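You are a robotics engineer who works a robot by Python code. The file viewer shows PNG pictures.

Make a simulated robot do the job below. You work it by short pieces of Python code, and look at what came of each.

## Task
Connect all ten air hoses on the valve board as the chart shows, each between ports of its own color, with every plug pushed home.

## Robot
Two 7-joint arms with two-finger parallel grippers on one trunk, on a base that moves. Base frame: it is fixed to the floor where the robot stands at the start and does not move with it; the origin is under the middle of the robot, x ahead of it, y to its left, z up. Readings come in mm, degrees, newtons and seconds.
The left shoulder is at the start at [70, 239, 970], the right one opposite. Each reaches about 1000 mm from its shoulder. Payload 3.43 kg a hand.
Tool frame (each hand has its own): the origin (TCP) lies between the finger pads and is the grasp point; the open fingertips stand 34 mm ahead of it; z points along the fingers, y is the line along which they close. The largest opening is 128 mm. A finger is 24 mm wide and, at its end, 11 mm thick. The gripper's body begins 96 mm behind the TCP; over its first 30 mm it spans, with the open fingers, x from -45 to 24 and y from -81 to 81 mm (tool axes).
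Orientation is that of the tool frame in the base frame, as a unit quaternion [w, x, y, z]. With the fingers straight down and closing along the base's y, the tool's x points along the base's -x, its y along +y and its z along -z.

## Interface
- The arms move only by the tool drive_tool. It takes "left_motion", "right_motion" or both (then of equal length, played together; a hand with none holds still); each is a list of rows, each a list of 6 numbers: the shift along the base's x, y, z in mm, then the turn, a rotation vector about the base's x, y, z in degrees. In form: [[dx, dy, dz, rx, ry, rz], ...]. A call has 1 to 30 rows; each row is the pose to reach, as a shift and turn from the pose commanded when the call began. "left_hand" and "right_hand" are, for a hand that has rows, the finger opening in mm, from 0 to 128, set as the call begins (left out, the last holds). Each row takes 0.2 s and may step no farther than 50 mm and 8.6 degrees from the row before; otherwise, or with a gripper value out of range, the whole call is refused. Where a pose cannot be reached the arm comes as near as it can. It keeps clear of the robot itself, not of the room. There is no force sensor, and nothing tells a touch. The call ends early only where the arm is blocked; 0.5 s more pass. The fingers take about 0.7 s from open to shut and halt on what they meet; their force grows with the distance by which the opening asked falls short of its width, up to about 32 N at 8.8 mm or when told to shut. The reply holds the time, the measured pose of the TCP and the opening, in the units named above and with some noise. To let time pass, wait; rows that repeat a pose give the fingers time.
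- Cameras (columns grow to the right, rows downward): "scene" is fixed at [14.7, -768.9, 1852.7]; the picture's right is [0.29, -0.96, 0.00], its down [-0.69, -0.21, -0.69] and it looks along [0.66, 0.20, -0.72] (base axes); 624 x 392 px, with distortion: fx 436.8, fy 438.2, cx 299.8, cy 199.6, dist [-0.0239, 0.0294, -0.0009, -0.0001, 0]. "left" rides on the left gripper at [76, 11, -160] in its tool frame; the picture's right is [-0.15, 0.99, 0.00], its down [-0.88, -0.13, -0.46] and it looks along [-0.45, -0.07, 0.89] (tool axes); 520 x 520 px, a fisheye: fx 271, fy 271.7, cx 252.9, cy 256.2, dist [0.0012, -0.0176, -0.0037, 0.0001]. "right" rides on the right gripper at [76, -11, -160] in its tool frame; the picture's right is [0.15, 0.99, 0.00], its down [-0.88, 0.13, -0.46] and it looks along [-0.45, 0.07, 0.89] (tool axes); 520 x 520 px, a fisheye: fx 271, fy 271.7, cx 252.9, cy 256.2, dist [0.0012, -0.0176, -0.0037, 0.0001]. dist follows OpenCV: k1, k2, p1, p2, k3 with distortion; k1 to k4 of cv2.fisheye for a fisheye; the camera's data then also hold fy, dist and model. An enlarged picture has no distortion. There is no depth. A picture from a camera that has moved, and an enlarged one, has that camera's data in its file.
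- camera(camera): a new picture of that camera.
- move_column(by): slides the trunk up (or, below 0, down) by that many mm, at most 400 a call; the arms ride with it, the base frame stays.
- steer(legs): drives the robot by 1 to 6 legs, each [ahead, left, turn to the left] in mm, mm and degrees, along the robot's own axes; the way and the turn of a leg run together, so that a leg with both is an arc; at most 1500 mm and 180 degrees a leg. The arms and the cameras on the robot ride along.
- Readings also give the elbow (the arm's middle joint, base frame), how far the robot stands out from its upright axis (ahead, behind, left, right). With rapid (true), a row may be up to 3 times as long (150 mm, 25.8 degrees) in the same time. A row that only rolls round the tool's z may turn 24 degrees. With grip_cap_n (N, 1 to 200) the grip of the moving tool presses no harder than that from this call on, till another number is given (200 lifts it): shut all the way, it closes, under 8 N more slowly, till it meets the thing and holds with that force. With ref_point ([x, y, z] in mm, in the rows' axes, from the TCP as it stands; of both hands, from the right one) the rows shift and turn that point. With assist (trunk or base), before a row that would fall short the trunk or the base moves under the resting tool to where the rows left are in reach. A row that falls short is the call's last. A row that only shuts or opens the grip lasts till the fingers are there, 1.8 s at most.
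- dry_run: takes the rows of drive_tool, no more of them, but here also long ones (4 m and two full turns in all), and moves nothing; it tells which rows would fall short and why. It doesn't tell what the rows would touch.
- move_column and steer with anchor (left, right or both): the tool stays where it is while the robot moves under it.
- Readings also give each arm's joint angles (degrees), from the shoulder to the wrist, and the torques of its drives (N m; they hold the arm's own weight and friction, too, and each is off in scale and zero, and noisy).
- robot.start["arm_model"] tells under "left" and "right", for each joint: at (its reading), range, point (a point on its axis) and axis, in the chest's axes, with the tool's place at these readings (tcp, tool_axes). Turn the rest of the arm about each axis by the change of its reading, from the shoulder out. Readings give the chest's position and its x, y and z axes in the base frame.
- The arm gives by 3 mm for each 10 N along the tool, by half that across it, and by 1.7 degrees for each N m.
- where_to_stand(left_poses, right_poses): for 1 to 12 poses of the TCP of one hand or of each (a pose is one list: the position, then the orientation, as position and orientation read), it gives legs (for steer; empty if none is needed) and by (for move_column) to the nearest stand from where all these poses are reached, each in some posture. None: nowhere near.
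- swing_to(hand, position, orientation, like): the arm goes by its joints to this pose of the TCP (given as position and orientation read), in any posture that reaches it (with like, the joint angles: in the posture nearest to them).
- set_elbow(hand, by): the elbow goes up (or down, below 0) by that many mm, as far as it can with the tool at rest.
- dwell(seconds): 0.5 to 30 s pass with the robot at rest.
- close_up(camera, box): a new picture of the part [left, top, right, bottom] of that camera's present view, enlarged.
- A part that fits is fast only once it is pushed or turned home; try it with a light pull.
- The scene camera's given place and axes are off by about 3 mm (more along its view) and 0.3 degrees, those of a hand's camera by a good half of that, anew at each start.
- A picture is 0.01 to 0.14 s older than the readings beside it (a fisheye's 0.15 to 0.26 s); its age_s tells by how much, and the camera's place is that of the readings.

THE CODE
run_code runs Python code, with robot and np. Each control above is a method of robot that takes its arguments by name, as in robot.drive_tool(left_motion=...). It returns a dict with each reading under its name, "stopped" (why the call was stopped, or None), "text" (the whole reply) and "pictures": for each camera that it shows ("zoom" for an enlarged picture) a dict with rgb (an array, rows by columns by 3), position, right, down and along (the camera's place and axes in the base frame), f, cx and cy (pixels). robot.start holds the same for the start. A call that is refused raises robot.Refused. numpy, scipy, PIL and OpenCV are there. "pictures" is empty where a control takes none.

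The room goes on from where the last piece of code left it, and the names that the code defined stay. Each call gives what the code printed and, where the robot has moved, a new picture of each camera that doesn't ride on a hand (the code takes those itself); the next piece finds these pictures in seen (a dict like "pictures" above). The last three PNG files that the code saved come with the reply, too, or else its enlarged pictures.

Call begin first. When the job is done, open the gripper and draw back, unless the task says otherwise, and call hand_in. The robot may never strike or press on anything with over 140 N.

Request:
begin()

```text
The code runs in /workdir/runs/start0.
t: 0.0
left_position: [520.4, -38.9, 1142.6]
left_orientation: [-0.001, 0.0, 1.0, 0.002]
left_finger_gap: 128.1
left_joint angles: [125.0, 5.1, -76.3, 69.9, -60.1, 115.1, -104.1]
left_joint torques: [21.98, 4.6, 8.5, -2.53, -0.19, 0.07, -0.06]
left_elbow: [417.7, 245.1, 1221.1]
right_position: [354.2, -489.2, 1130.7]
right_orientation: [0.0, 0.0, 1.0, 0.001]
right_finger_gap: 127.9
right_joint angles: [6.3, 121.6, 29.6, 100.1, -48.7, 114.4, -153.7]
right_joint torques: [6.36, 19.79, 6.72, -5.47, -0.1, 0.02, 0.01]
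right_elbow: [71.1, -597.1, 1211.2]
trunk travel left (down, up): [-450.0, 490.0]
robot x, y, heading: [2.2, -0.1, 0.0]
stands out: [570.0, 299.0, 323.0, 683.0]
chest position: [4.0, -1.9, 970.0]
chest axes: [[1.0, 0.0, -0.0029], [0.0, 1.0, 0.0019], [0.0029, -0.0019, 1.0]]
at 0 s; pictures: scene
```

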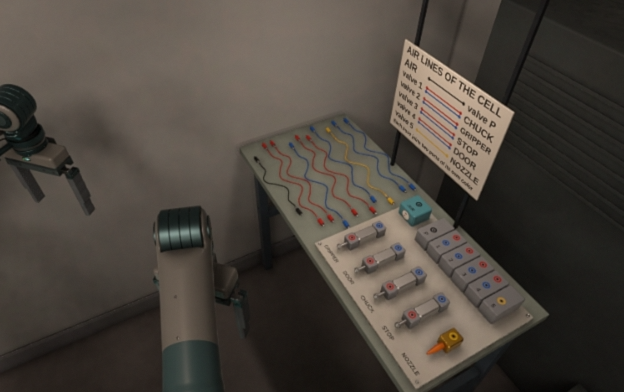

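```python
import os, json
from PIL import Image
print(robot.start.keys())
print(robot.start['arm_model'])
p=robot.start['pictures']['scene']; print({k:v for k,v in p.items() if k!='rgb'})
def save(im,name):
    Image.fromarray(im).save(name)
for n,b in [('chart',[380,30,530,210]),('board',[305,185,555,392]),('hoses',[235,105,435,240])]:
    r=robot.close_up(camera='scene',box=b)
    z=r['pictures']['zoom']; print(z['rgb'].shape,{k:v for k,v in z.items() if k!='rgb'})
    save(z['rgb'],n+'.png')
```

```text
dict_keys(['stopped', 'text', 't', 'left_position', 'left_orientation', 'left_finger_gap', 'left_joint angles', 'left_joint torques', 'left_elbow', 'right_position', 'right_orientation', 'right_finger_gap', 'right_joint angles', 'right_joint torques', 'right_elbow', 'trunk travel left (down, up)', 'robot x, y, heading', 'stands out', 'chest position', 'chest axes', 'pictures', 'arm_model'])
{'left': {'at': [124.96, 5.11, -76.25, 69.9, -60.13, 115.11, -104.07], 'range': [[-66.0, 170.0], [-23.0, 147.0], [-147.0, 147.0], [2.0, 144.0], [-164.0, 164.0], [-115.0, 115.0], [-172.0, 172.0]], 'point': [[67.2, 165.2, 0.2], [67.2, 241.3, 0.1], [171.9, 252.9, 73.7], [414.0, 248.4, 253.6], [463.2, 167.6, 314.5], [513.1, -33.2, 412.4], [513.4, -33.4, 357.4]], 'axis': [[0.0, -1.0, 0.0019], [-0.5754, 0.0016, 0.8179], [-0.8146, -0.0902, -0.5729], [0.5762, -0.2382, -0.7818], [-0.2181, 0.8771, -0.428], [0.97, 0.2431, 0.0039], [-0.0048, 0.0029, 1.0]], 'slides': [False, False, False, False, False, False, False], 'tcp': [514.2, -33.9, 176.4], 'tool_axes': [[-1.0, 0.0, -0.0048], [0.0, 1.0, -0.0029], [0.0048, -0.0029, -1.0]]}, 'right': {'at': [6.25, 121.59, 29.59, 100.09, -48.67, 114.37, -153.72], 'range': [[-66.0, 170.0], [-23.0, 147.0], [-147.0, 147.0], [2.0, 144.0], [-164.0, 164.0], [-115.0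, 115.0], [-172.0, 172.0]], 'point': [[67.2, -161.4, 0.9], [67.2, -237.6, 1.0], [59.6, -346.9, 68.1], [68.8, -593.6, 241.5], [159.3, -575.9, 306.0], [345.8, -483.2, 401.0], [346.0, -483.4, 346.0]], 'axis': [[0.0, -1.0, 0.0019], [-0.9937, -0.0002, -0.1118], [-0.0586, -0.8508, 0.5222], [-0.5735, 0.4568, 0.68], [0.8147, 0.4046, 0.4153], [-0.4429, 0.8966, -0.0047], [0.0048, -0.0029, -1.0]], 'slides': [False, False, False, False, False, False, False], 'tcp': [346.9, -483.9, 165.0], 'tool_axes': [[-1.0, -0.0001, -0.0048], [-0.0001, 1.0, -0.0029], [0.0048, -0.0029, -1.0]]}}
{'position': array([  14.7, -768.9, 1852.7]), 'right': array([ 0.2884, -0.9575,  0.    ]), 'down': array([-0.6919, -0.2084, -0.6912]), 'along': array([ 0.6618,  0.1994, -0.7226]), 'f': 436.8, 'cx': 299.8, 'cy': 199.6, 'fy': 438.2, 'dist': array([-0.0239,  0.0294, -0.0009, -0.0001,  0.    ]), 'model': 'radial', 'age_s': 0.066}
(388, 624, 3) {'position': array([  14.7, -768.9, 1852.7]), 'right': array([ 0.2884, -0.9575,  0.    ]), 'down': array([-0.6919, -0.2084, -0.6912]), 'along': array([ 0.6618,  0.1994, -0.7226]), 'f': 941.6, 'cx': -23.9, 'cy': 365.5, 'age_s': 0.066}
(388, 624, 3) {'position': array([  14.7, -768.9, 1852.7]), 'right': array([ 0.2884, -0.9575,  0.    ]), 'down': array([-0.6919, -0.2084, -0.6912]), 'along': array([ 0.6618,  0.1994, -0.7226]), 'f': 817.3, 'cx': 67.0, 'cy': 27.2, 'age_s': 0.066}
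(388, 624, 3) {'position': array([  14.7, -768.9, 1852.7]), 'right': array([ 0.2884, -0.9575,  0.    ]), 'down': array([-0.6919, -0.2084, -0.6912]), 'along': array([ 0.6618,  0.1994, -0.7226]), 'f': 1257.9, 'cx': 210.1, 'cy': 272.0, 'age_s': 0.066}
at 0 s; pictures: chart.png, board.png, hoses.png
```

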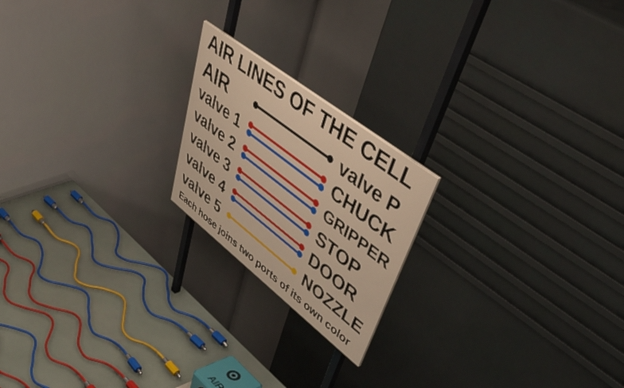

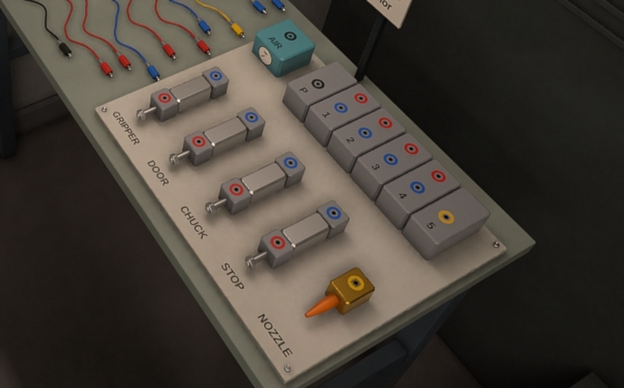

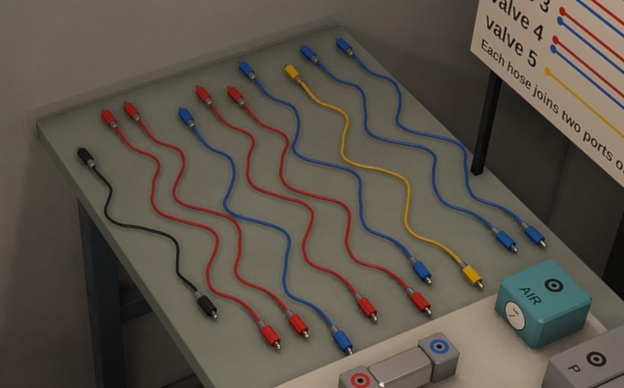

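```python
for n,b in [('chart',[395,60,505,180]),('plugs',[290,185,410,240])]:
    r=robot.close_up(camera='scene',box=b)
    z=r['pictures']['zoom']
    save(z['rgb'],n+'.png')
a=robot.camera(camera='left')['pictures']['left'];b=robot.camera(camera='right')['pictures']['right']
save(np.hstack([a['rgb'],b['rgb']]),'hands.png')
print({k:v for k,v in a.items() if k!='rgb'})
```

```text
{'position': array([ 446.7,  -27.4, 1302.1]), 'right': array([ 1.466e-01,  9.892e-01, -3.000e-04]), 'down': array([ 0.8813, -0.1305,  0.4541]), 'along': array([ 0.4491, -0.0668, -0.891 ]), 'f': 271.0, 'cx': 252.9, 'cy': 256.2, 'fy': 271.7, 'dist': array([ 0.0012, -0.0176, -0.0037,  0.0001]), 'model': 'fisheye', 'age_s': 0.192}
at 0 s; pictures: chart.png, plugs.png, hands.png
```

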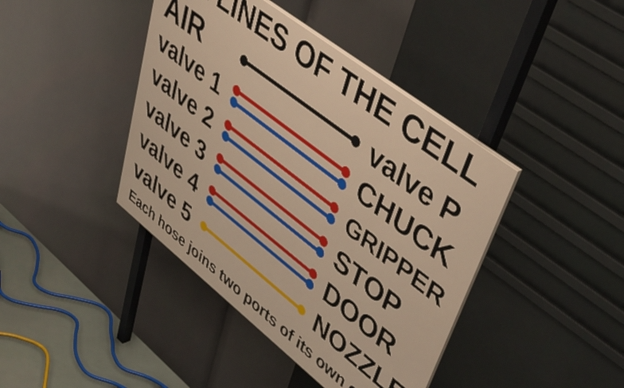

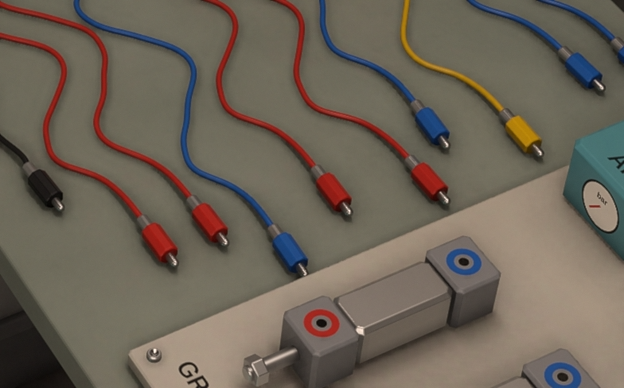

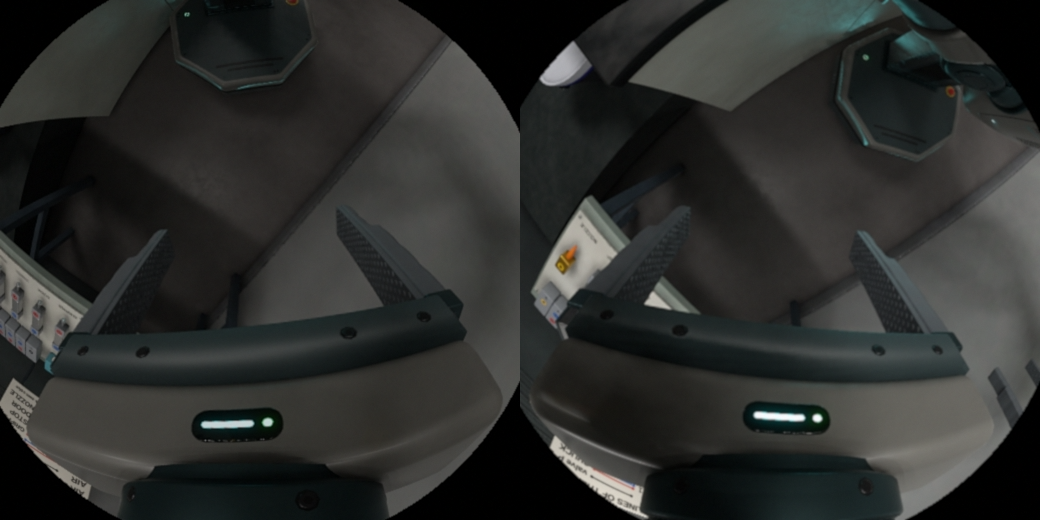

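```python
lib = r'''
import numpy as np, cv2
from PIL import Image, ImageDraw
from scipy.spatial.transform import Rotation as Rot
def save(im,name): Image.fromarray(np.ascontiguousarray(im)).save(name)
def camR(p):
    M=np.array([p['right'],p['down'],p['along']],float).T
    u,s,vt=np.linalg.svd(M); return u@vt
def ray(p,uv):
    uv=np.array(uv,float).reshape(-1,1,2)
    K=np.array([[p['f'],0,p['cx']],[0,p.get('fy',p['f']),p['cy']],[0,0,1.]])
    m=p.get('model')
    if m=='fisheye':
        x=(uv[:,0,0]-K[0,2])/K[0,0]; y=(uv[:,0,1]-K[1,2])/K[1,1]
        rd=np.hypot(x,y); th=rd.copy(); k=p['dist']
        for _ in range(20):
            th=rd/(1+k[0]*th**2+k[1]*th**4+k[2]*th**6+k[3]*th**8)
        s=np.sin(th)/np.maximum(rd,1e-9)
        d=np.stack([x*s,y*s,np.cos(th)],1)
    else:
        D=np.array(p['dist'],float) if m=='radial' else np.zeros(5)
        n=cv2.undistortPoints(uv,K,D).reshape(-1,2)
        d=np.c_[n,np.ones(len(n))]
    d=d@camR(p).T; d/=np.linalg.norm(d,axis=1,keepdims=True)
    return d
def proj(p,X):
    X=np.array(X,float).reshape(-1,3); c=(X-np.array(p['position']))@camR(p)
    fx=p['f'];fy=p.get('fy',fx);m=p.get('model')
    if m=='fisheye':
        r=np.hypot(c[:,0],c[:,1]); th=np.arctan2(r,c[:,2]);k=p['dist']
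        rd=th*(1+k[0]*th**2+k[1]*th**4+k[2]*th**6+k[3]*th**8)
        x=c[:,0]/np.maximum(r,1e-9)*rd;y=c[:,1]/np.maximum(r,1e-9)*rd
    else:
        x=c[:,0]/c[:,2];y=c[:,1]/c[:,2]
        if m=='radial':
            k1,k2,p1,p2,k3=p['dist'];r2=x*x+y*y;f=1+k1*r2+k2*r2**2+k3*r2**3
            x,y=x*f+2*p1*x*y+p2*(r2+2*x*x),y*f+p1*(r2+2*y*y)+2*p2*x*y
    return np.c_[fx*x+p['cx'],fy*y+p['cy']]
def onz(p,uv,z):
    d=ray(p,uv);o=np.array(p['position'],float)
    return o+d*((z-o[2])/d[:,2])[:,None]
def tri(obs):
    A=np.zeros((3,3));b=np.zeros(3);L=[]
    for p,uv in obs:
        d=ray(p,uv)[0];o=np.array(p['position'],float);M=np.eye(3)-np.outer(d,d);A+=M;b+=M@o;L.append((M,o))
    X=np.linalg.solve(A,b)
    return X,[round(float(np.linalg.norm(M@(X-o))),2) for M,o in L]
def q2R(q): return Rot.from_quat([q[1],q[2],q[3],q[0]]).as_matrix()
def R2q(R):
    q=Rot.from_matrix(R).as_quat(); return [float(q[3]),float(q[0]),float(q[1]),float(q[2])]
'''
open('lib.py','w').write(lib); exec(lib)
np.set_printoptions(precision=1,suppress=True,linewidth=150)
S0=robot.start['pictures']['scene']
print(tri([(S0,(452,338)),(b,(564-520,264))]))
print(tri([(S0,(415,386)),(b,(589-520,197))]))
for z in (700,750,800):
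    print(z,onz(S0,[(239,147),(345,112),(549,314),(414,390),(316,243),(533,317)],z))
save(cv2.resize(b['rgb'][170:340,0:170],None,fx=4,fy=4,interpolation=cv2.INTER_CUBIC),'r.png')
```

```text
(array([ 619.9, -993.1,  806.4]), [1.74, 1.74])
(array([ 472.3, -920. ,  756.4]), [17.24, 17.24])
700 [[ 1284.8  -124.2   700. ]
 [ 1652.1  -489.    700. ]
 [  837.4 -1284.7   700. ]
 [  504.4  -930.1   700. ]
 [  894.7  -560.3   700. ]
 [  813.6 -1239.1   700. ]]
750 [[ 1229.7  -152.2   750. ]
 [ 1581.1  -501.1   750. ]
 [  801.7 -1262.4   750. ]
 [  483.2  -923.1   750. ]
 [  856.5  -569.3   750. ]
 [  779.  -1218.7   750. ]]
800 [[ 1174.6  -180.1   800. ]
 [ 1510.1  -513.3   800. ]
 [  766.  -1240.    800. ]
 [  461.9  -916.1   800. ]
 [  818.4  -578.4   800. ]
 [  744.3 -1198.3   800. ]]
at 0 s; pictures: r.png
```

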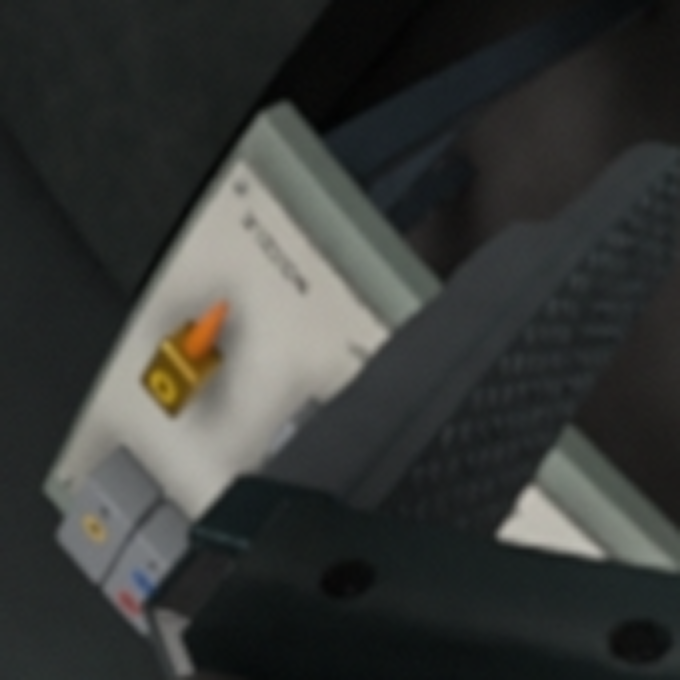

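```python
import time
print('wall',onz(S0,[(0,374),(120,318),(255,258)],0))
print('leg',onz(S0,[(267,268)],0))
for z in (760,770,780):
    print(z,onz(S0,[(238.5,147),(345,112),(549,314),(330,275),(380,345)],z))
# ortho view of table from scene camera
def ortho(p,z,o,eu,ev,w,h,s):
    # image right = eu, image down = ev ; s mm per px
    jj,ii=np.meshgrid(np.arange(w),np.arange(h))
    X=np.array([o[0],o[1],z])+(jj.reshape(-1,1)*s)*np.array(eu)+(ii.reshape(-1,1)*s)*np.array(ev)
    uv=proj(p,X).astype(np.float32)
    return cv2.remap(p['rgb'],uv[:,0].reshape(h,w),uv[:,1].reshape(h,w),cv2.INTER_CUBIC)
hd=np.radians(-45); F=np.array([np.cos(hd),np.sin(hd),0]); L=np.array([-np.sin(hd),np.cos(hd),0])
o=np.array([835,-550,0])+L*650+F*600
save(ortho(S0,770,o,-L,-F,1300,700,1.0),'ortho.png')
# floor from hand cams
o=np.array([1800,1200,0])
save(np.hstack([ortho(a,0,o,[0,-1,0],[-1,0,0],600,500,5),ortho(b,0,o,[0,-1,0],[-1,0,0],600,500,5)]),'floor.png')
```

```text
wall [[ 360.1  669.4    0. ]
 [ 736.4  327.3    0. ]
 [1242.3 -155.3    0. ]]
leg [[1201.4 -236.3    0. ]]
760 [[ 1218.1  -155.9   760. ]
 [ 1566.9  -503.6   760. ]
 [  794.6 -1257.9   760. ]
 [  745.   -642.7   760. ]
 [  570.3  -822.2   760. ]]
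770 [[ 1207.1  -161.5   770. ]
 [ 1552.7  -506.    770. ]
 [  787.4 -1253.4   770. ]
 [  738.4  -643.9   770. ]
 [  565.2  -821.7   770. ]]
780 [[ 1196.1  -167.1   780. ]
 [ 1538.5  -508.4   780. ]
 [  780.3 -1248.9   780. ]
 [  731.7  -645.    780. ]
 [  560.1  -821.2   780. ]]
at 0 s; pictures: ortho.png, floor.png
```

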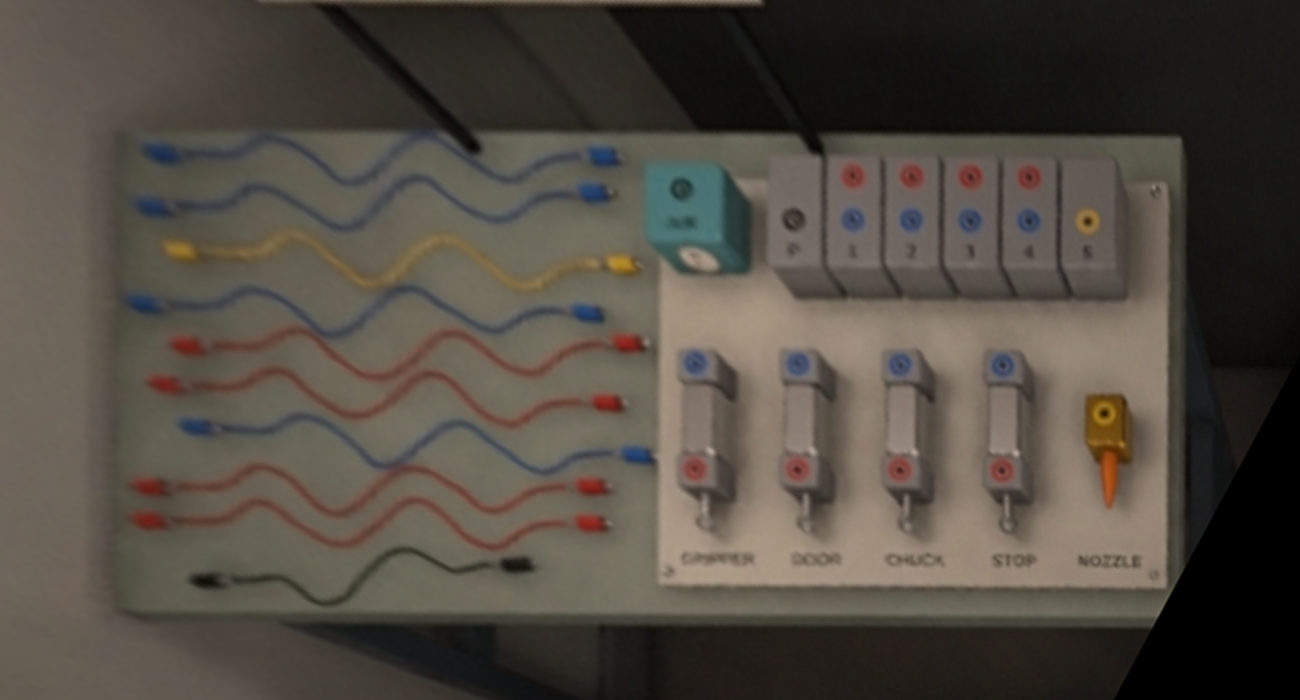

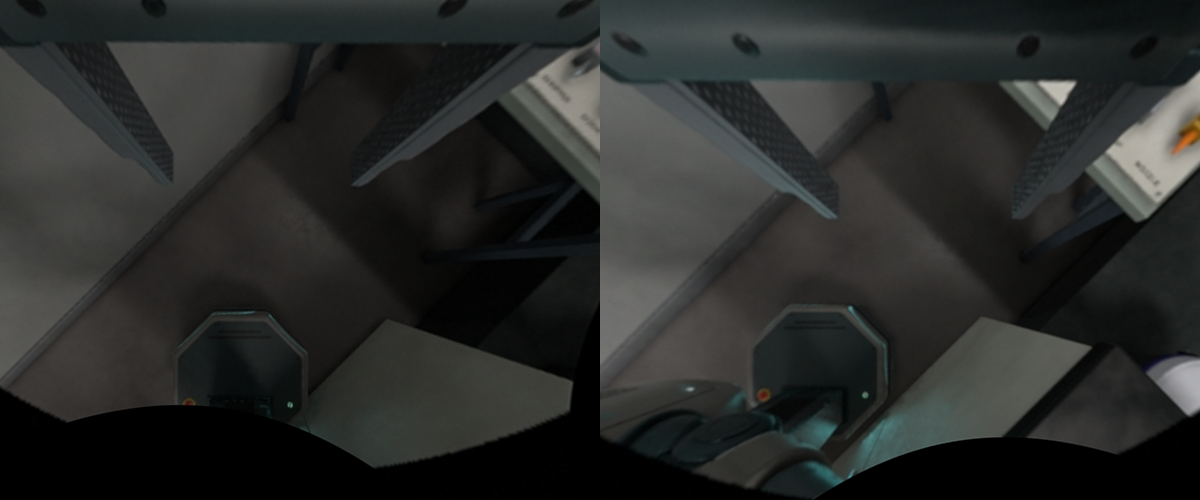

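```python
lib2 = r'''
AM=robot.start['arm_model']
hd=np.radians(-45); F=np.array([np.cos(hd),np.sin(hd),0]); L=np.array([-np.sin(hd),np.cos(hd),0]); Z=np.array([0,0,1.])
TW=np.array([F,L,Z]).T   # table axes -> base
def W(p): return np.array(p,float)@TW.T
def T(p): return np.array(p,float)@TW
def rod(ax,a):
    x,y,z=ax;K=np.array([[0,-z,y],[z,0,-x],[-y,x,0]]);return np.eye(3)+np.sin(a)*K+(1-np.cos(a))*K@K
for h in AM:
    m=AM[h]; m['ax']=np.array(m['axis'])/np.linalg.norm(m['axis'],axis=1,keepdims=True); m['pt']=np.array(m['point']); m['R0']=np.array(m['tool_axes']).T
    u,s,vt=np.linalg.svd(m['R0']); m['R0']=u@vt; m['rg']=np.array(m['range'])
def fk(h,q):
    m=AM[h];R=np.eye(3);t=np.zeros(3);P=[];A=[]
    for i in range(7):
        P.append(R@m['pt'][i]+t);A.append(R@m['ax'][i])
        Ri=rod(m['ax'][i],np.radians(q[i]-m['at'][i]));ti=m['pt'][i]-Ri@m['pt'][i]
        t=R@ti+t;R=R@Ri
    return R@np.array(m['tcp'])+t,R@m['R0'],np.array(P),np.array(A)
def ik(h,p,R,q0,it=80,margin=3):
    m=AM[h];q=np.array(q0,float)
    for k in range(it):
        pp,RR,P,A=fk(h,q)
        e=np.r_[p-pp,300*Rot.from_matrix(R@RR.T).as_rotvec()]
        if np.linalg.norm(e)<0.3: return q,True
        J=np.r_[np.cross(A,pp-P).T,300*A.T]
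        act=np.ones(7)
        for _ in range(3):
            Ja=J*act
            dq=np.degrees(Ja.T@np.linalg.solve(Ja@Ja.T+100*np.eye(6),e))
            bad=((q<=m['rg'][:,0]+margin+1e-6)&(dq<0))|((q>=m['rg'][:,1]-margin-1e-6)&(dq>0))
            if not bad.any(): break
            act[bad]=0
        mx=np.abs(dq).max()
        if mx>20: dq*=20/mx
        q=np.clip(q+dq,m['rg'][:,0]+margin,m['rg'][:,1]-margin)
    return q,False
def ortho(p,z,o,eu,ev,w,h,s):
    jj,ii=np.meshgrid(np.arange(w),np.arange(h))
    X=np.array([o[0],o[1],z])+(jj.reshape(-1,1)*s)*np.array(eu)+(ii.reshape(-1,1)*s)*np.array(ev)
    uv=proj(p,X).astype(np.float32)
    return cv2.remap(p['rgb'],uv[:,0].reshape(h,w),uv[:,1].reshape(h,w),cv2.INTER_CUBIC)
'''
open('lib2.py','w').write(lib2); exec(lib2)
for h in ('left','right'):
    print(fk(h,np.zeros(7))[0],fk(h,np.zeros(7))[1],fk(h,np.zeros(7))[2],fk(h,np.zeros(7))[3])
z=robot.close_up(camera='right',box=[0,0,330,200])['pictures']['zoom']
save(np.clip(z['rgb']*1.6,0,255).astype(np.uint8),'r.png')
z2=robot.close_up(camera='left',box=[0,0,330,200])['pictures']['zoom']
save(np.clip(z2['rgb']*1.6,0,255).astype(np.uint8),'l.png')
save(np.clip(cv2.resize(S0['rgb'],None,fx=2,fy=2,interpolation=cv2.INTER_CUBIC)*1.7,0,255).astype(np.uint8),'s.png')
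```

```text
[   70.    239.6 -1000.9] [[-1.  0.  0.]
 [ 0.  1. -0.]
 [-0. -0. -1.]] [[  67.2  165.2    0.2]
 [  67.2  241.3    0. ]
 [  67.6  241.1 -128.5]
 [ 101.1  240.6 -428.3]
 [  68.7  240.4 -536. ]
 [  69.5  240.  -764.9]
 [  69.6  239.9 -819.9]] [[ 0. -1.  0.]
 [ 1.  0.  0.]
 [-0.  0.  1.]
 [-0. -1.  0.]
 [-0.  0.  1.]
 [-0. -1.  0.]
 [-0.  0.  1.]]
[   70.2  -239.5 -1000. ] [[-1.  0.  0.]
 [ 0.  1. -0.]
 [-0. -0. -1.]] [[  67.2 -161.4    0.9]
 [  67.2 -237.6    1. ]
 [  67.5 -237.9 -127.5]
 [ 101.1 -238.4 -427.3]
 [  68.7 -238.6 -535.1]
 [  69.5 -239.1 -764. ]
 [  69.7 -239.2 -819. ]] [[ 0. -1.  0.]
 [-1.  0. -0.]
 [ 0. -0. -1.]
 [-0. -1.  0.]
 [ 0. -0. -1.]
 [ 0. -1.  0.]
 [ 0. -0. -1.]]
at 0 s; pictures: r.png, l.png, s.png
```

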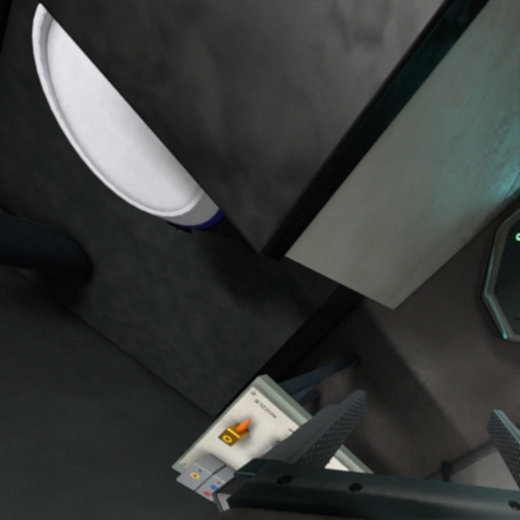

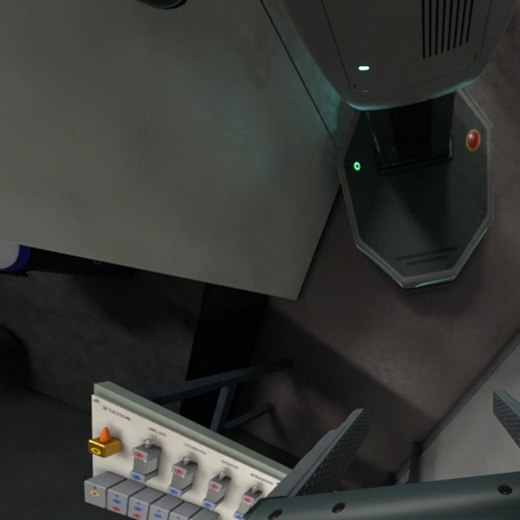

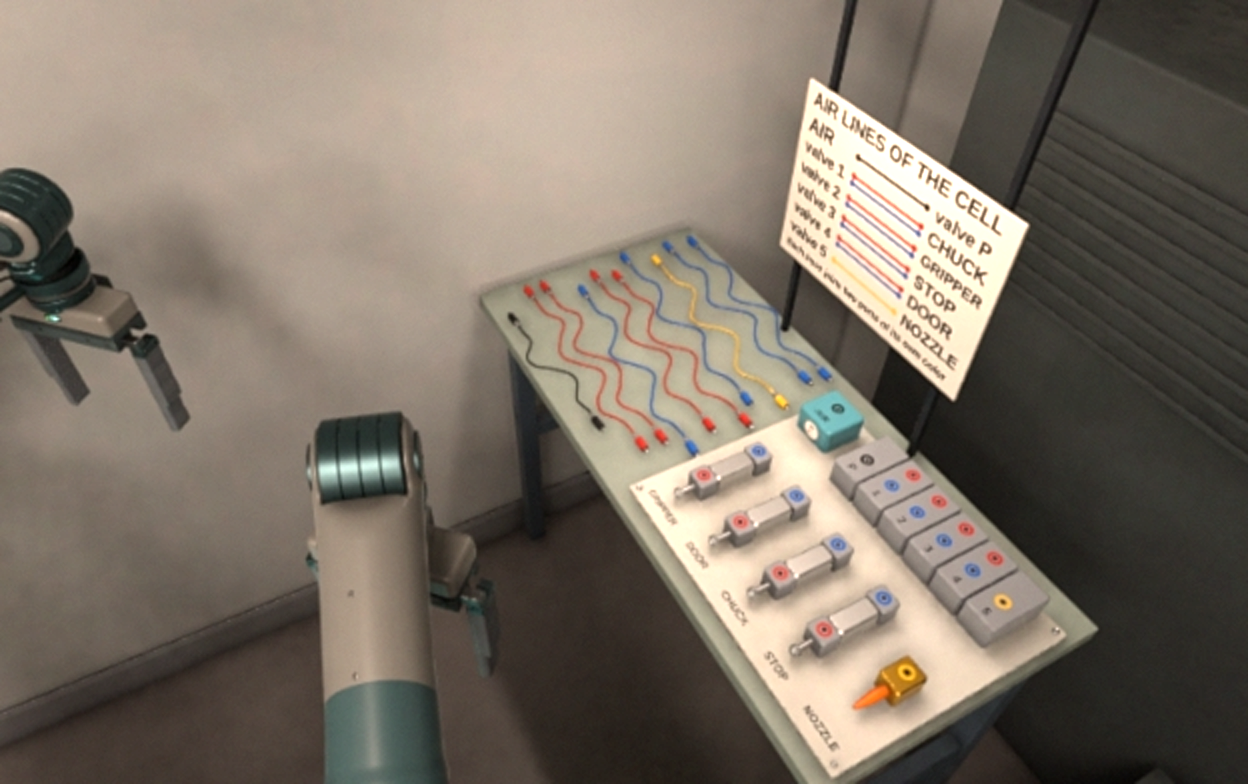

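```python
print('floor corner',T(onz(z,[(397,308)],0)),T(onz(z2,[(298,299)],0)))
print('skirt',T(onz(z,[(361,297),(310,345)],0)),T(onz(z2,[(270,297),(250,370)],0)))
# vertical edge: which height do the right picture's points have if above the floor corner
c=onz(z,[(397,308)],0)[0]
for hh in (600,700,800,900,1000,1100): print(hh,proj(z,[c[0],c[1],hh]),proj(z2,[c[0],c[1],hh]))
X,e=tri([(z,(222,212)),(z2,(29,250))]);print('white thing',T(X),e)
X,e=tri([(z,(92,265)),(z2,(22,352))]);print('pipe',T(X),e)
print(T(z['position']),T(z2['position']))
# chart corners on plane F=const
def onF(p,uv,f):
    d=T(ray(p,uv));o=T(p['position']);return o+d*((f-o[0])/d[:,0])[:,None]
for f in (1410,1420,1435): print(f,onF(S0,np.array([(810,78),(1028,224),(955,400),(779,243),(784,331),(912,456)])/2-.25,f))
X,e=tri([(z,(234,437)),(z2,(100,450)),(S0,(453,336))]);print('nozzle',T(X),e)
X,e=tri([(z,(195,475)),(z2,(95,492)),(S0,(501.5,301))]);print('v5',T(X),e)
X,e=tri([(z,(260,374)),(z2,(94,384))]);print('corner',T(X),e)
```

```text
floor corner [[ 633.4 -332.9    0. ]] [[ 654.  -361.4    0. ]]
skirt [[ 756.3 -487.8    0. ]
 [1172.8 -497.9    0. ]] [[ 736.3 -487.8    0. ]
 [1209.1 -470.4    0. ]]
600 [[367.8 290.6]] [[186.6 272.8]]
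700 [[356.7 284. ]] [[141.2 262.7]]
800 [[340.5 274.3]] [[ 74.8 247.9]]
900 [[314.9 259. ]] [[-31.4 224.3]]
1000 [[268.  231.1]] [[-228.7  180.3]]
1100 [[154.8 163.6]] [[-722.3   70.4]]
white thing [ 801.5 -637.1  635.1] [5.85, 5.85]
pipe [1367.3 -973.7  438.8] [19.62, 19.62]
[ 549.6 -156.6 1288.8] [ 335.2  296.5 1302.1]
1410 [[1410.   405.1 1250.1]
 [1410.   -12.7 1250.2]
 [1410.   -14.4  950.5]
 [1410.   408.4  951.6]
 [1410.   353.9  792.2]
 [1410.    16.5  794.2]]
1420 [[1420.   416.1 1243. ]
 [1420.    -6.6 1243.1]
 [1420.    -8.4  940. ]
 [1420.   419.4  941. ]
 [1420.   364.3  779.8]
 [1420.    22.9  781.8]]
1435 [[1435.   432.5 1232.5]
 [1435.     2.5 1232.6]
 [1435.     0.7  924.2]
 [1435.   435.9  925.2]
 [1435.   379.8  761.2]
 [1435.    32.5  763.3]]
nozzle [1135.4 -262.4  820.6] [8.98, 6.47, 4.06]
v5 [1305.1 -254.3  842.8] [4.18, 2.49, 3.11]
corner [ 949.1 -318.5  789.5] [5.24, 5.24]
at 0 s; pictures: none, as the robot has not moved
```

```python
lib3=r'''
def toolR(a,n,th,s=1):
    a=np.array(a,float);n=np.array(n,float);a=a/np.linalg.norm(a);n=n-a*(a@n);n/=np.linalg.norm(n);t=np.radians(th)
    z=np.cos(t)*a+np.sin(t)*n;x=s*(np.sin(t)*a-np.cos(t)*n)
    return np.array([x,np.cross(z,x),z]).T
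def hdir(deg): return np.array([np.cos(np.radians(deg)),np.sin(np.radians(deg)),0])
DN=np.array([0,0,-1.])
rng=np.random.default_rng(0)
def sols(h,p,R,n=30):
    m=AM[h];out=[]
    for i in range(n):
        q0=rng.uniform(m['rg'][:,0]*.8,m['rg'][:,1]*.8); q0[3]=rng.uniform(30,120); q0[0]=rng.uniform(0,110); q0[1]=rng.uniform(0,80)
        q,ok=ik(h,p,R,q0,it=50)
        if ok: out.append(q)
    return out
def marg(h,q):
    r=AM[h]['rg'];return min((q-r[:,0]).min(),(r[:,1]-q).min())
'''
open('lib3.py','w').write(lib3); exec(lib3)
t0=time.time()
th=38
def test(h,stand,pp,R,n=14):
    tcp=np.array(pp)-R[:,2]*24
    S=sols(h,tcp-stand,R,n)
    S=[q for q in S if (fk(h,q)[2][3]+stand)[1]<660]
    if not S: return 'none'
    q=max(S,key=lambda q:marg(h,q))
    return f'm={marg(h,q):.0f} q={q.round()} elbow={(fk(h,q)[2][3]+stand).round()}'
for stand in ([560,250,1300],):
    stand=np.array(stand,float);print(stand)
    for h in ('right','left'):
        for f in (1000,1300):
            print(h,'Rplug',f,test(h,stand,[f,240,795],toolR([0,-1,0],DN,th)))
            print(h,'Lplug',f,test(h,stand,[f,680,795],toolR([0,1,0],DN,th)))
print(time.time()-t0)
```

```text
[ 560.  250. 1300.]
right Rplug 1000 m=5 q=[  71.  -18. -127.   70.   87. -107.    5.] elbow=[ 998.  169. 1151.]
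right Lplug 1000 m=8 q=[  50.  -15.  -94.   63. -116.   28.  -14.] elbow=[ 936.  154. 1038.]
right Rplug 1300 none
right Lplug 1300 none
left Rplug 1000 m=36 q=[ 11.  24. -35. 108.  67. -69. 126.] elbow=[731. 645. 913.]
left Lplug 1000 m=5 q=[  4. -18.  16. 108. 113.  84.  65.] elbow=[686. 367. 893.]
left Rplug 1300 m=27 q=[ 58.   8. -70.  29. 118. -62.  85.] elbow=[ 998.  524. 1086.]
left Lplug 1300 m=26 q=[ 62.  12. -86.  30.  30. -89. -59.] elbow=[1004.  548. 1102.]
2.3942315578460693
at 0 s; pictures: none, as the robot has not moved
```

```python
def st(r,both=True):
    print('t',r['t'],'stopped',r['stopped'])
    for h in ('left','right'):
        print(h,'T',T(r[h+'_position']),'gap',r[h+'_finger_gap'],'q',np.array(r[h+'_joint angles']),'elbowT',T(r[h+'_elbow']))
    print('base',r['robot x, y, heading'],'chestT',T(r['chest position']),'out',r['stands out'])
r=robot.move_column(by=330); st(r)
r=robot.steer(legs=[[70,70,0]]); st(r)
ch=np.array(r['chest position'])
Rd=np.array([[-1,0,0],[0,1,0],[0,0,-1.]]).T
for h,sg in (('right',-1),('left',1)):
    p=np.array([430,sg*230,-300.])
    q,ok=ik(h,p,Rd,[10,15,0,100,0,-100,0]);print(h,q,ok,fk(h,q)[2][3])
```

```text
t 4.5 stopped None
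left T [ 396.1  341.1 1471.8] gap 128.1 q [ 125.     5.1  -76.2   69.9  -60.   115.3 -104. ] elbowT [ 121.8  468.3 1548.5]
right T [ 596.2  -95.  1459.1] gap 127.9 q [   6.3  121.6   29.7  100.   -48.6  114.6 -153.7] elbowT [ 472.  -370.3 1538.5]
base [2.2, -0.1, 0.0] chestT [   3.9    0.2 1298.4] out [570.0, 299.0, 322.0, 684.0]
t 6.6 stopped None
left T [ 398.   439.  1472.1] gap 128.1 q [ 125.1    5.   -76.2   69.6  -60.1  115.4 -104.2] elbowT [ 121.4  569.2 1550.1]
right T [ 595.7    3.  1460.1] gap 127.9 q [   6.2  121.7   29.8   99.9  -48.5  114.6 -153.7] elbowT [ 474.3 -269.1 1537.8]
base [71.0, 74.0, 0.2] chestT [   4.9   98.9 1297.5] out [569.0, 299.0, 320.0, 685.0]
right [  51.4   46.5  -54.1  134.1   75.  -111.3   76.5] True [ 325.1 -530.5 -178.7]
left [  51.9   46.   -54.6  134.    75.1 -111.6   77.1] True [ 328.5  530.9 -180. ]
at 7 s; pictures: scene
```

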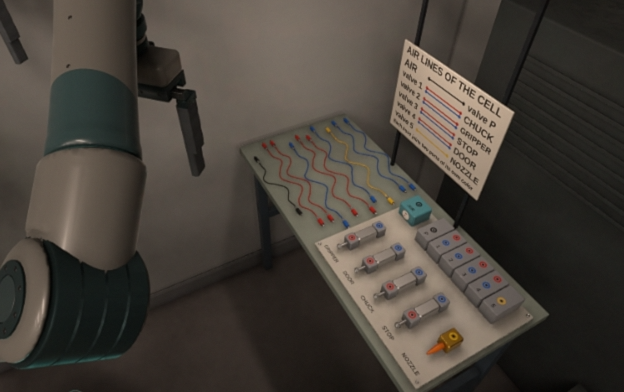

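```python
def chest(r): return np.array(r['chest position']),np.array(r['chest axes']).T
def pathcheck(h,q0,q1,r):
    c,C=chest(r)
    for s in np.linspace(0,1,7):
        p,R,P,A=fk(h,np.array(q0)*(1-s)+np.array(q1)*s)
        print('  elbow',T(C@P[3]+c).round(),'wrist',T(C@P[5]+c).round(),'tcp',T(C@p+c).round())
qn=np.array([15,12,0,125,0,-85,0.])
pathcheck('right',r['right_joint angles'],qn,r)
c,C=chest(r);p,R,P,A=fk('right',qn)
try:
    r=robot.swing_to(hand='right',position=list(C@p+c),orientation=R2q(C@R),like=list(qn)); st(r); print(r['text'][:300])
except robot.Refused as e: print('ref',e)
```

```text
elbow [ 474. -272. 1538.] wrist [ 592.    1. 1698.] tcp [ 592.    1. 1462.]
  elbow [ 523. -304. 1413.] wrist [ 666.  -46. 1578.] tcp [ 621.  111. 1408.]
  elbow [ 547. -300. 1277.] wrist [ 705.  -51. 1443.] tcp [ 662.  180. 1428.]
  elbow [ 544. -260. 1145.] wrist [ 706.  -17. 1316.] tcp [ 745.  188. 1427.]
  elbow [ 513. -188. 1031.] wrist [ 672.   48. 1215.] tcp [ 826.  184. 1330.]
  elbow [458. -92. 947.] wrist [ 609.  129. 1153.] tcp [ 823.  229. 1156.]
  elbow [382.  15. 901.] wrist [ 529.  210. 1135.] tcp [ 692.  320. 1004.]
t 13.8 stopped None
left T [ 396.   441.2 1471.6] gap 128.1 q [ 125.2    4.9  -76.3   69.7  -59.9  115.2 -104.1] elbowT [ 122.5  567.7 1553.4]
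right T [ 692.3  320.6 1003. ] gap 127.9 q [ 28.8  47.7 -38.5 125.8   8.5 -81.8  46.5] elbowT [ 554.5 -112.3 1046.3]
base [71.2, 74.1, 0.2] chestT [   5.8  102.1 1297. ] out [683.0, 299.0, 322.0, 629.0]
t: 13.8
left_position: [592.0, 32.0, 1471.6]
left_orientation: [-0.001, 0.0, 1.0, 0.002]
left_finger_gap: 128.1
left_joint angles: [125.2, 4.9, -76.3, 69.7, -59.9, 115.2, -104.1]
left_joint torques: [22.0, 4.91, 8.3, -2.66, -0.22, 0.08, -0.13]
left_elbow: [488.1, 314.8, 1553.4]
right_position: [716.
at 14 s; pictures: scene
```

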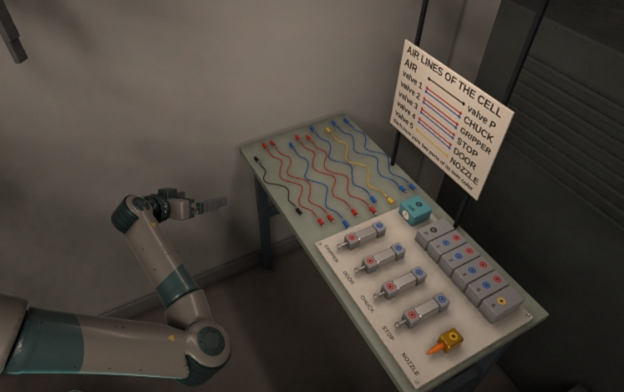

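```python
r=robot.set_elbow(hand='right',by=-140); st(r)
r=robot.steer(legs=[[0,0,-20]]); st(r)
```

```text
t 15.9 stopped None
left T [ 396.1  441.1 1471.5] gap 128.1 q [ 125.3    4.8  -76.3   69.6  -59.9  115.2 -104.1] elbowT [ 122.5  567.7 1553.4]
right T [ 692.8  320.4 1003.4] gap 127.9 q [ 14.9  16.3  -3.  125.8   1.3 -85.4   4.8] elbowT [399.2  -5.9 909.2]
base [71.2, 74.1, 0.2] chestT [   5.4  102.4 1297. ] out [683.0, 299.0, 321.0, 427.0]
t 17.8 stopped None
left T [ 491.4  280.7 1472.3] gap 128.1 q [ 125.3    4.8  -76.3   69.5  -59.9  115.2 -104.1] elbowT [ 276.3  497.1 1551.4]
right T [ 724.9   65.3 1002.8] gap 127.9 q [ 14.9  16.3  -3.1 125.8   1.2 -85.4   4.9] elbowT [ 337.3 -138.7  909.4]
base [70.6, 74.0, -20.0] chestT [   5.2  100.8 1297.2] out [683.0, 299.0, 321.0, 427.0]
at 18 s; pictures: scene
```

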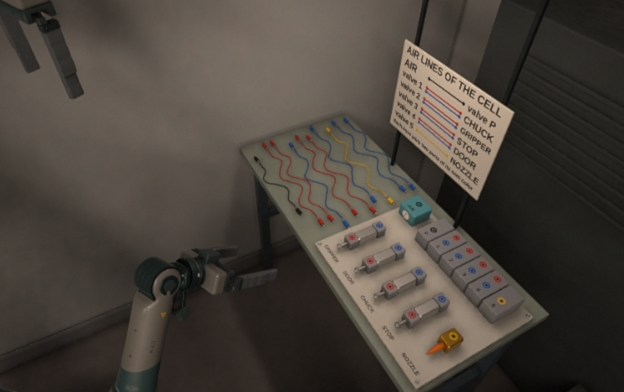

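```python
def goto(r,f,l,hdg=None):
    x,y,a=r['robot x, y, heading']; t=W([f,l,0]); d=t[:2]-[x,y]; ar=np.radians(a)
    legs=[[float(d[0]*np.cos(ar)+d[1]*np.sin(ar)),float(-d[0]*np.sin(ar)+d[1]*np.cos(ar)),0]]
    if hdg is not None and abs(hdg-a)>0.5: legs.append([0,0,hdg-a])
    return robot.steer(legs=legs)
r=robot.move_column(by=100)
r=goto(r,20,150,-45); st(r)
Rt=toolR(DN,[1,-0.3,0],55)
q,ok=ik('left',np.array([760,80,-330.]),Rt,[45,0,-20,70,0,-60,0]);print(q,ok)
pathcheck('left',r['left_joint angles'],q,r)
```

```text
t 22.7 stopped None
left T [ 543.4  102.2 1572.3] gap 128.1 q [ 125.4    4.7  -76.2   69.2  -59.9  115.5 -104.2] elbowT [ 441.9  384.5 1651.4]
right T [ 662.2 -195.1 1104. ] gap 127.9 q [ 15.2  16.4  -3.1 125.9   1.3 -85.9   4.9] elbowT [ 227.8 -213.2 1007.6]
base [122.5, 91.0, -45.7] chestT [  28.6  146.1 1394.5] out [683.0, 299.0, 321.0, 427.0]
[ 28.2   0.5 -17.1  98.3   6.6 -70.3   3.6] True
  elbow [ 445.  385. 1649.] wrist [ 541.  103. 1809.] tcp [ 541.  103. 1573.]
  elbow [ 500.  381. 1548.] wrist [ 591.  101. 1715.] tcp [ 508.  -37. 1542.]
  elbow [ 527.  378. 1435.] wrist [ 626.  113. 1619.] tcp [ 515.  -95. 1609.]
  elbow [ 522.  376. 1318.] wrist [ 648.  137. 1521.] tcp [ 627.  -57. 1654.]
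  elbow [ 485.  375. 1207.] wrist [ 656.  174. 1418.] tcp [ 786.   41. 1564.]
  elbow [ 420.  376. 1109.] wrist [ 643.  220. 1308.] tcp [ 865.  143. 1332.]
  elbow [ 329.  377. 1032.] wrist [ 605.  274. 1198.] tcp [ 788.  216. 1062.]
at 23 s; pictures: scene
```

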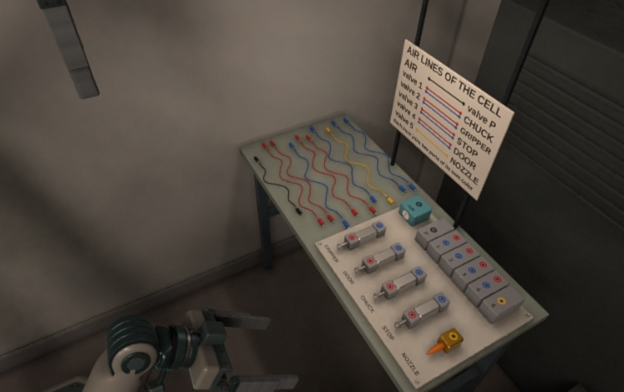

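```python
q,ok=ik('left',np.array([830,70,-330.]),Rt,q);print(q,ok)
c,C=chest(r);p,R,P,A=fk('left',q)
try:
    r=robot.swing_to(hand='left',position=list(C@p+c),orientation=R2q(C@R),like=list(q)); st(r)
except robot.Refused as e: print('ref',e)
```

```text
[ 36.5  -1.3 -16.7  82.7   7.9 -63.1   2.3] True
t 29.1 stopped None
left T [ 857.5  204.7 1061.5] gap 128.1 q [ 36.5  -0.8 -17.3  83.1   8.  -63.2   3.1] elbowT [ 377.2  364.4 1073.4]
right T [ 662.1 -195.2 1104.1] gap 127.9 q [ 15.1  16.4  -3.1 126.    1.3 -85.8   5. ] elbowT [ 228.7 -215.7 1007.7]
base [122.5, 91.0, -45.7] chestT [  28.6  146.1 1394.9] out [889.0, 299.0, 300.0, 427.0]
at 29 s; pictures: scene
```

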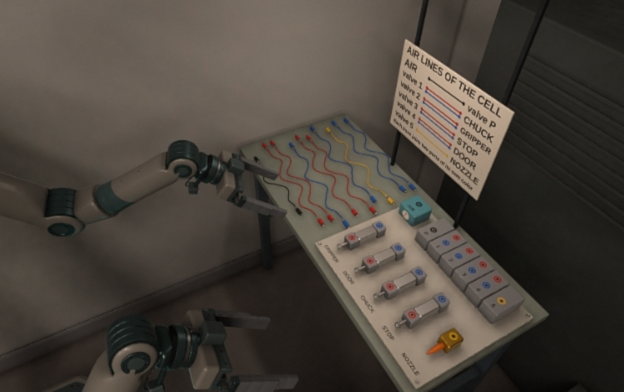

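```python
lib4=r'''
class S: r=None
def upd(r): S.r=r; return r
def pose(h,r=None):
    r=r or S.r
    return T(r[h+'_position']), TW.T@q2R(r[h+'_orientation'])
def mkrows(p0,R0,wps,step=40,astep=7.5,n=None,ref=None):
    # wps: list of (p,R) in table axes; ref: point in tool frame that goes straight
    ref=np.zeros(3) if ref is None else np.array(ref,float)
    rows=[];pa,Ra=p0,R0
    for k,(pb,Rb) in enumerate(wps):
        pb=np.array(pb,float)
        rv=Rot.from_matrix(Rb@Ra.T).as_rotvec()
        m=n[k] if n else max(1,int(np.ceil(max((np.linalg.norm(pb-pa)+np.linalg.norm(rv)*np.linalg.norm(ref))/step,np.degrees(np.linalg.norm(rv))/astep))))
        for i in range(1,m+1):
            s=i/m;R=Rot.from_rotvec(rv*s).as_matrix()@Ra
            p=(pa+Ra@ref)*(1-s)+(pb+Rb@ref)*s-R@ref
            rows.append((p,R))
        pa,Ra=pb,Rb
    return rows
def rel(p0,R0,rows):
    return [[float(v) for v in np.r_[W(p-p0),W(np.degrees(Rot.from_matrix(R@R0.T).as_rotvec()))]] for p,R in rows]
def play(tr,grip=None,**kw):
    # tr: {hand: rows}
    n=max(len(v) for v in tr.values());base={h:pose(h) for h in tr}
    tr={h:v+[v[-1]]*(n-len(v)) for h,v in tr.items()}
    nch=int(np.ceil(n/22));sz=int(np.ceil(n/nch))
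    for i in range(0,n,sz):
        a={h+'_motion':rel(*base[h],v[i:i+sz]) for h,v in tr.items()}
        if grip and i==0:
            for h,g in grip.items(): a[h+'_hand']=g
        r=upd(robot.drive_tool(**a,**kw))
        base={h:v[min(i+sz,n)-1] for h,v in tr.items()}
        bad=r['stopped']
        for h in tr:
            p,R=pose(h);e=np.linalg.norm(p-base[h][0]);ea=np.degrees(Rot.from_matrix(R@base[h][1].T).magnitude())
            if e>6 or ea>3: bad=(bad or '')+f' {h} off {e:.1f}mm {ea:.1f}deg'
        if bad:
            print('!!',bad,r['text'][-400:]); return False
    return True
def move(h,p=None,R=None,g=None,via=(),step=40,astep=7.5,ref=None,**kw):
    p0,R0=pose(h);p=p0 if p is None else p;R=R0 if R is None else R
    return play({h:mkrows(p0,R0,list(via)+[(p,R)],step,astep,ref=ref)},None if g is None else {h:g},**kw)
def shift(h,d,g=None,step=40,**kw):
    p0,R0=pose(h);return move(h,p0+np.array(d,float),R0,g,step=step,**kw)
def grip(h,g,**kw):
    return upd(robot.drive_tool(**{h+'_motion':[[0]*6],h+'_hand':g},**kw))[h+'_finger_gap']
def dry(h,p,R,via=()):
    p0,R0=pose(h);rows=mkrows(p0,R0,list(via)+[(p,R)],100,20)
    return robot.dry_run(**{h+'_motion':rel(p0,R0,rows)})['text']
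def toT(p):
    q=dict(p)
    for k in ('position','right','down','along'): q[k]=T(p[k])
    return q
def cam(c): return toT(robot.camera(camera=c)['pictures'][c])
def zoom(c,box): return toT(robot.close_up(camera=c,box=[int(round(v)) for v in box])['pictures']['zoom'])
def show(r=None):
    r=r or S.r
    for h in ('left','right'):
        p,R=pose(h,r);print(h,p,'z',R[:,2].round(2).tolist(),'gap',r[h+'_finger_gap'],'q',np.array(r[h+'_joint angles']).round(),'elb',T(r[h+'_elbow']).round())
    print('t',r['t'],'chest',T(r['chest position']),'hd',r['robot x, y, heading'][2])
def goto(f,l,hdg=None):
    x,y,a=S.r['robot x, y, heading']; t=W([f,l,0]); d=t[:2]-[x,y]; ar=np.radians(a)
    legs=[[float(d[0]*np.cos(ar)+d[1]*np.sin(ar)),float(-d[0]*np.sin(ar)+d[1]*np.cos(ar)),0]]
    if hdg is not None and abs(hdg-a)>1: legs.append([0,0,hdg-a])
    r=upd(robot.steer(legs=legs))
    if r['stopped']: print('!!',r['stopped'])
def topview(p,z,f0,l0,w,h,s):
    return ortho(p,z,[f0,l0],[0,-1,0],[-1,0,0],w,h,s)
def br(im,k=1.5): return np.clip(im.astype(float)*k,0,255).astype(np.uint8)
'''
open('lib4.py','w').write(lib4); exec(lib4)
upd(r)
Rv=toolR(DN,[1,0,0],15)
pl,Rl=pose('left');pr,Rr=pose('right')
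play({'left':mkrows(pl,Rl,[([680,330,950],Rv)]),'right':mkrows(pr,Rr,[([680,-120,950],Rv)])}); show()
```

```text
left [682.1 331.6 949.4] z [0.26, -0.0, -0.97] gap 128.1 q [  28.    4.  -12.   96.    6. -107.   13.] elb [ 322.  405. 1031.]
right [ 680.7 -120.6  950. ] z [0.26, 0.0, -0.97] gap 127.9 q [  27.    8.   -6.   95.   10. -106.    6.] elb [ 311. -151. 1031.]
t 32.0 chest [  28.1  147.  1396.6] hd -45.7
at 32 s; pictures: scene
```

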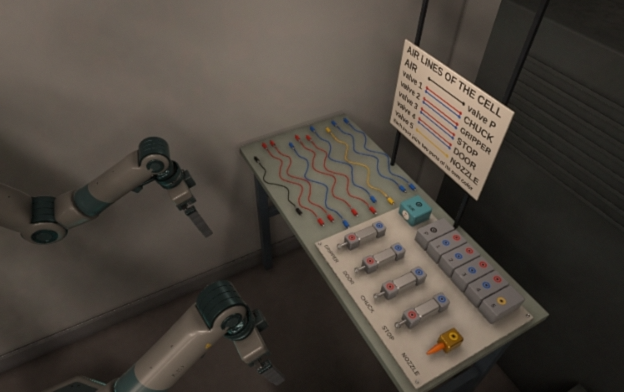

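```python
upd(robot.move_column(by=45))
goto(500,200,-45); show()
a=cam('left');b=cam('right')
save(np.hstack([a['rgb'][::-1,::-1],b['rgb'][::-1,::-1]]),'hands.png')
```

```text
left [1161.2  381.1  996.2] z [0.26, 0.0, -0.97] gap 128.1 q [  27.    3.  -11.   96.    6. -107.   12.] elb [ 802.  449. 1074.]
right [1160.2  -71.6  998.2] z [0.26, 0.0, -0.97] gap 127.9 q [  27.    8.   -6.   96.    9. -106.    6.] elb [ 791. -102. 1076.]
t 36.9 chest [ 506.1  193.8 1438.8] hd -45.8
at 37 s; pictures: scene, hands.png
```

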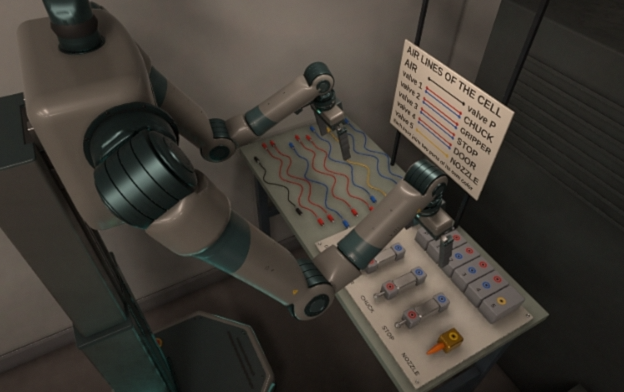

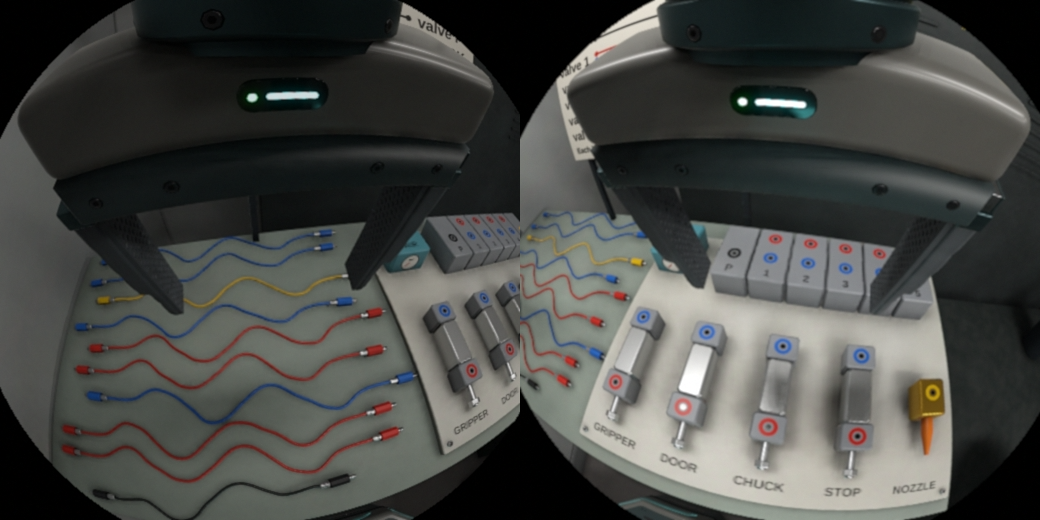

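```python
def fl(u,v): return 519-u,519-v
def zc(c,uv,s): return zoom(c,[uv[0]-s/2,uv[1]-s/2,uv[0]+s/2,uv[1]+s/2])
z1=zc('left',fl(385,420),88); z2=zc('right',fl(857-520,436),88); z3=zc('left',fl(85,440),88)
print({k:v for k,v in z1.items() if k!='rgb'})
save(np.hstack([br(z['rgb'][::-1,::-1],1.3) for z in (z1,z2,z3)]),'z.png')
```

```text
{'position': array([1046.5,  392. , 1130.5]), 'right': array([0.1, 1. , 0. ]), 'down': array([ 0.7, -0.1,  0.7]), 'along': array([ 0.7, -0.1, -0.7]), 'f': 765.3, 'cx': 728.0, 'cy': 868.6, 'age_s': 0.18}
at 37 s; pictures: z.png
```

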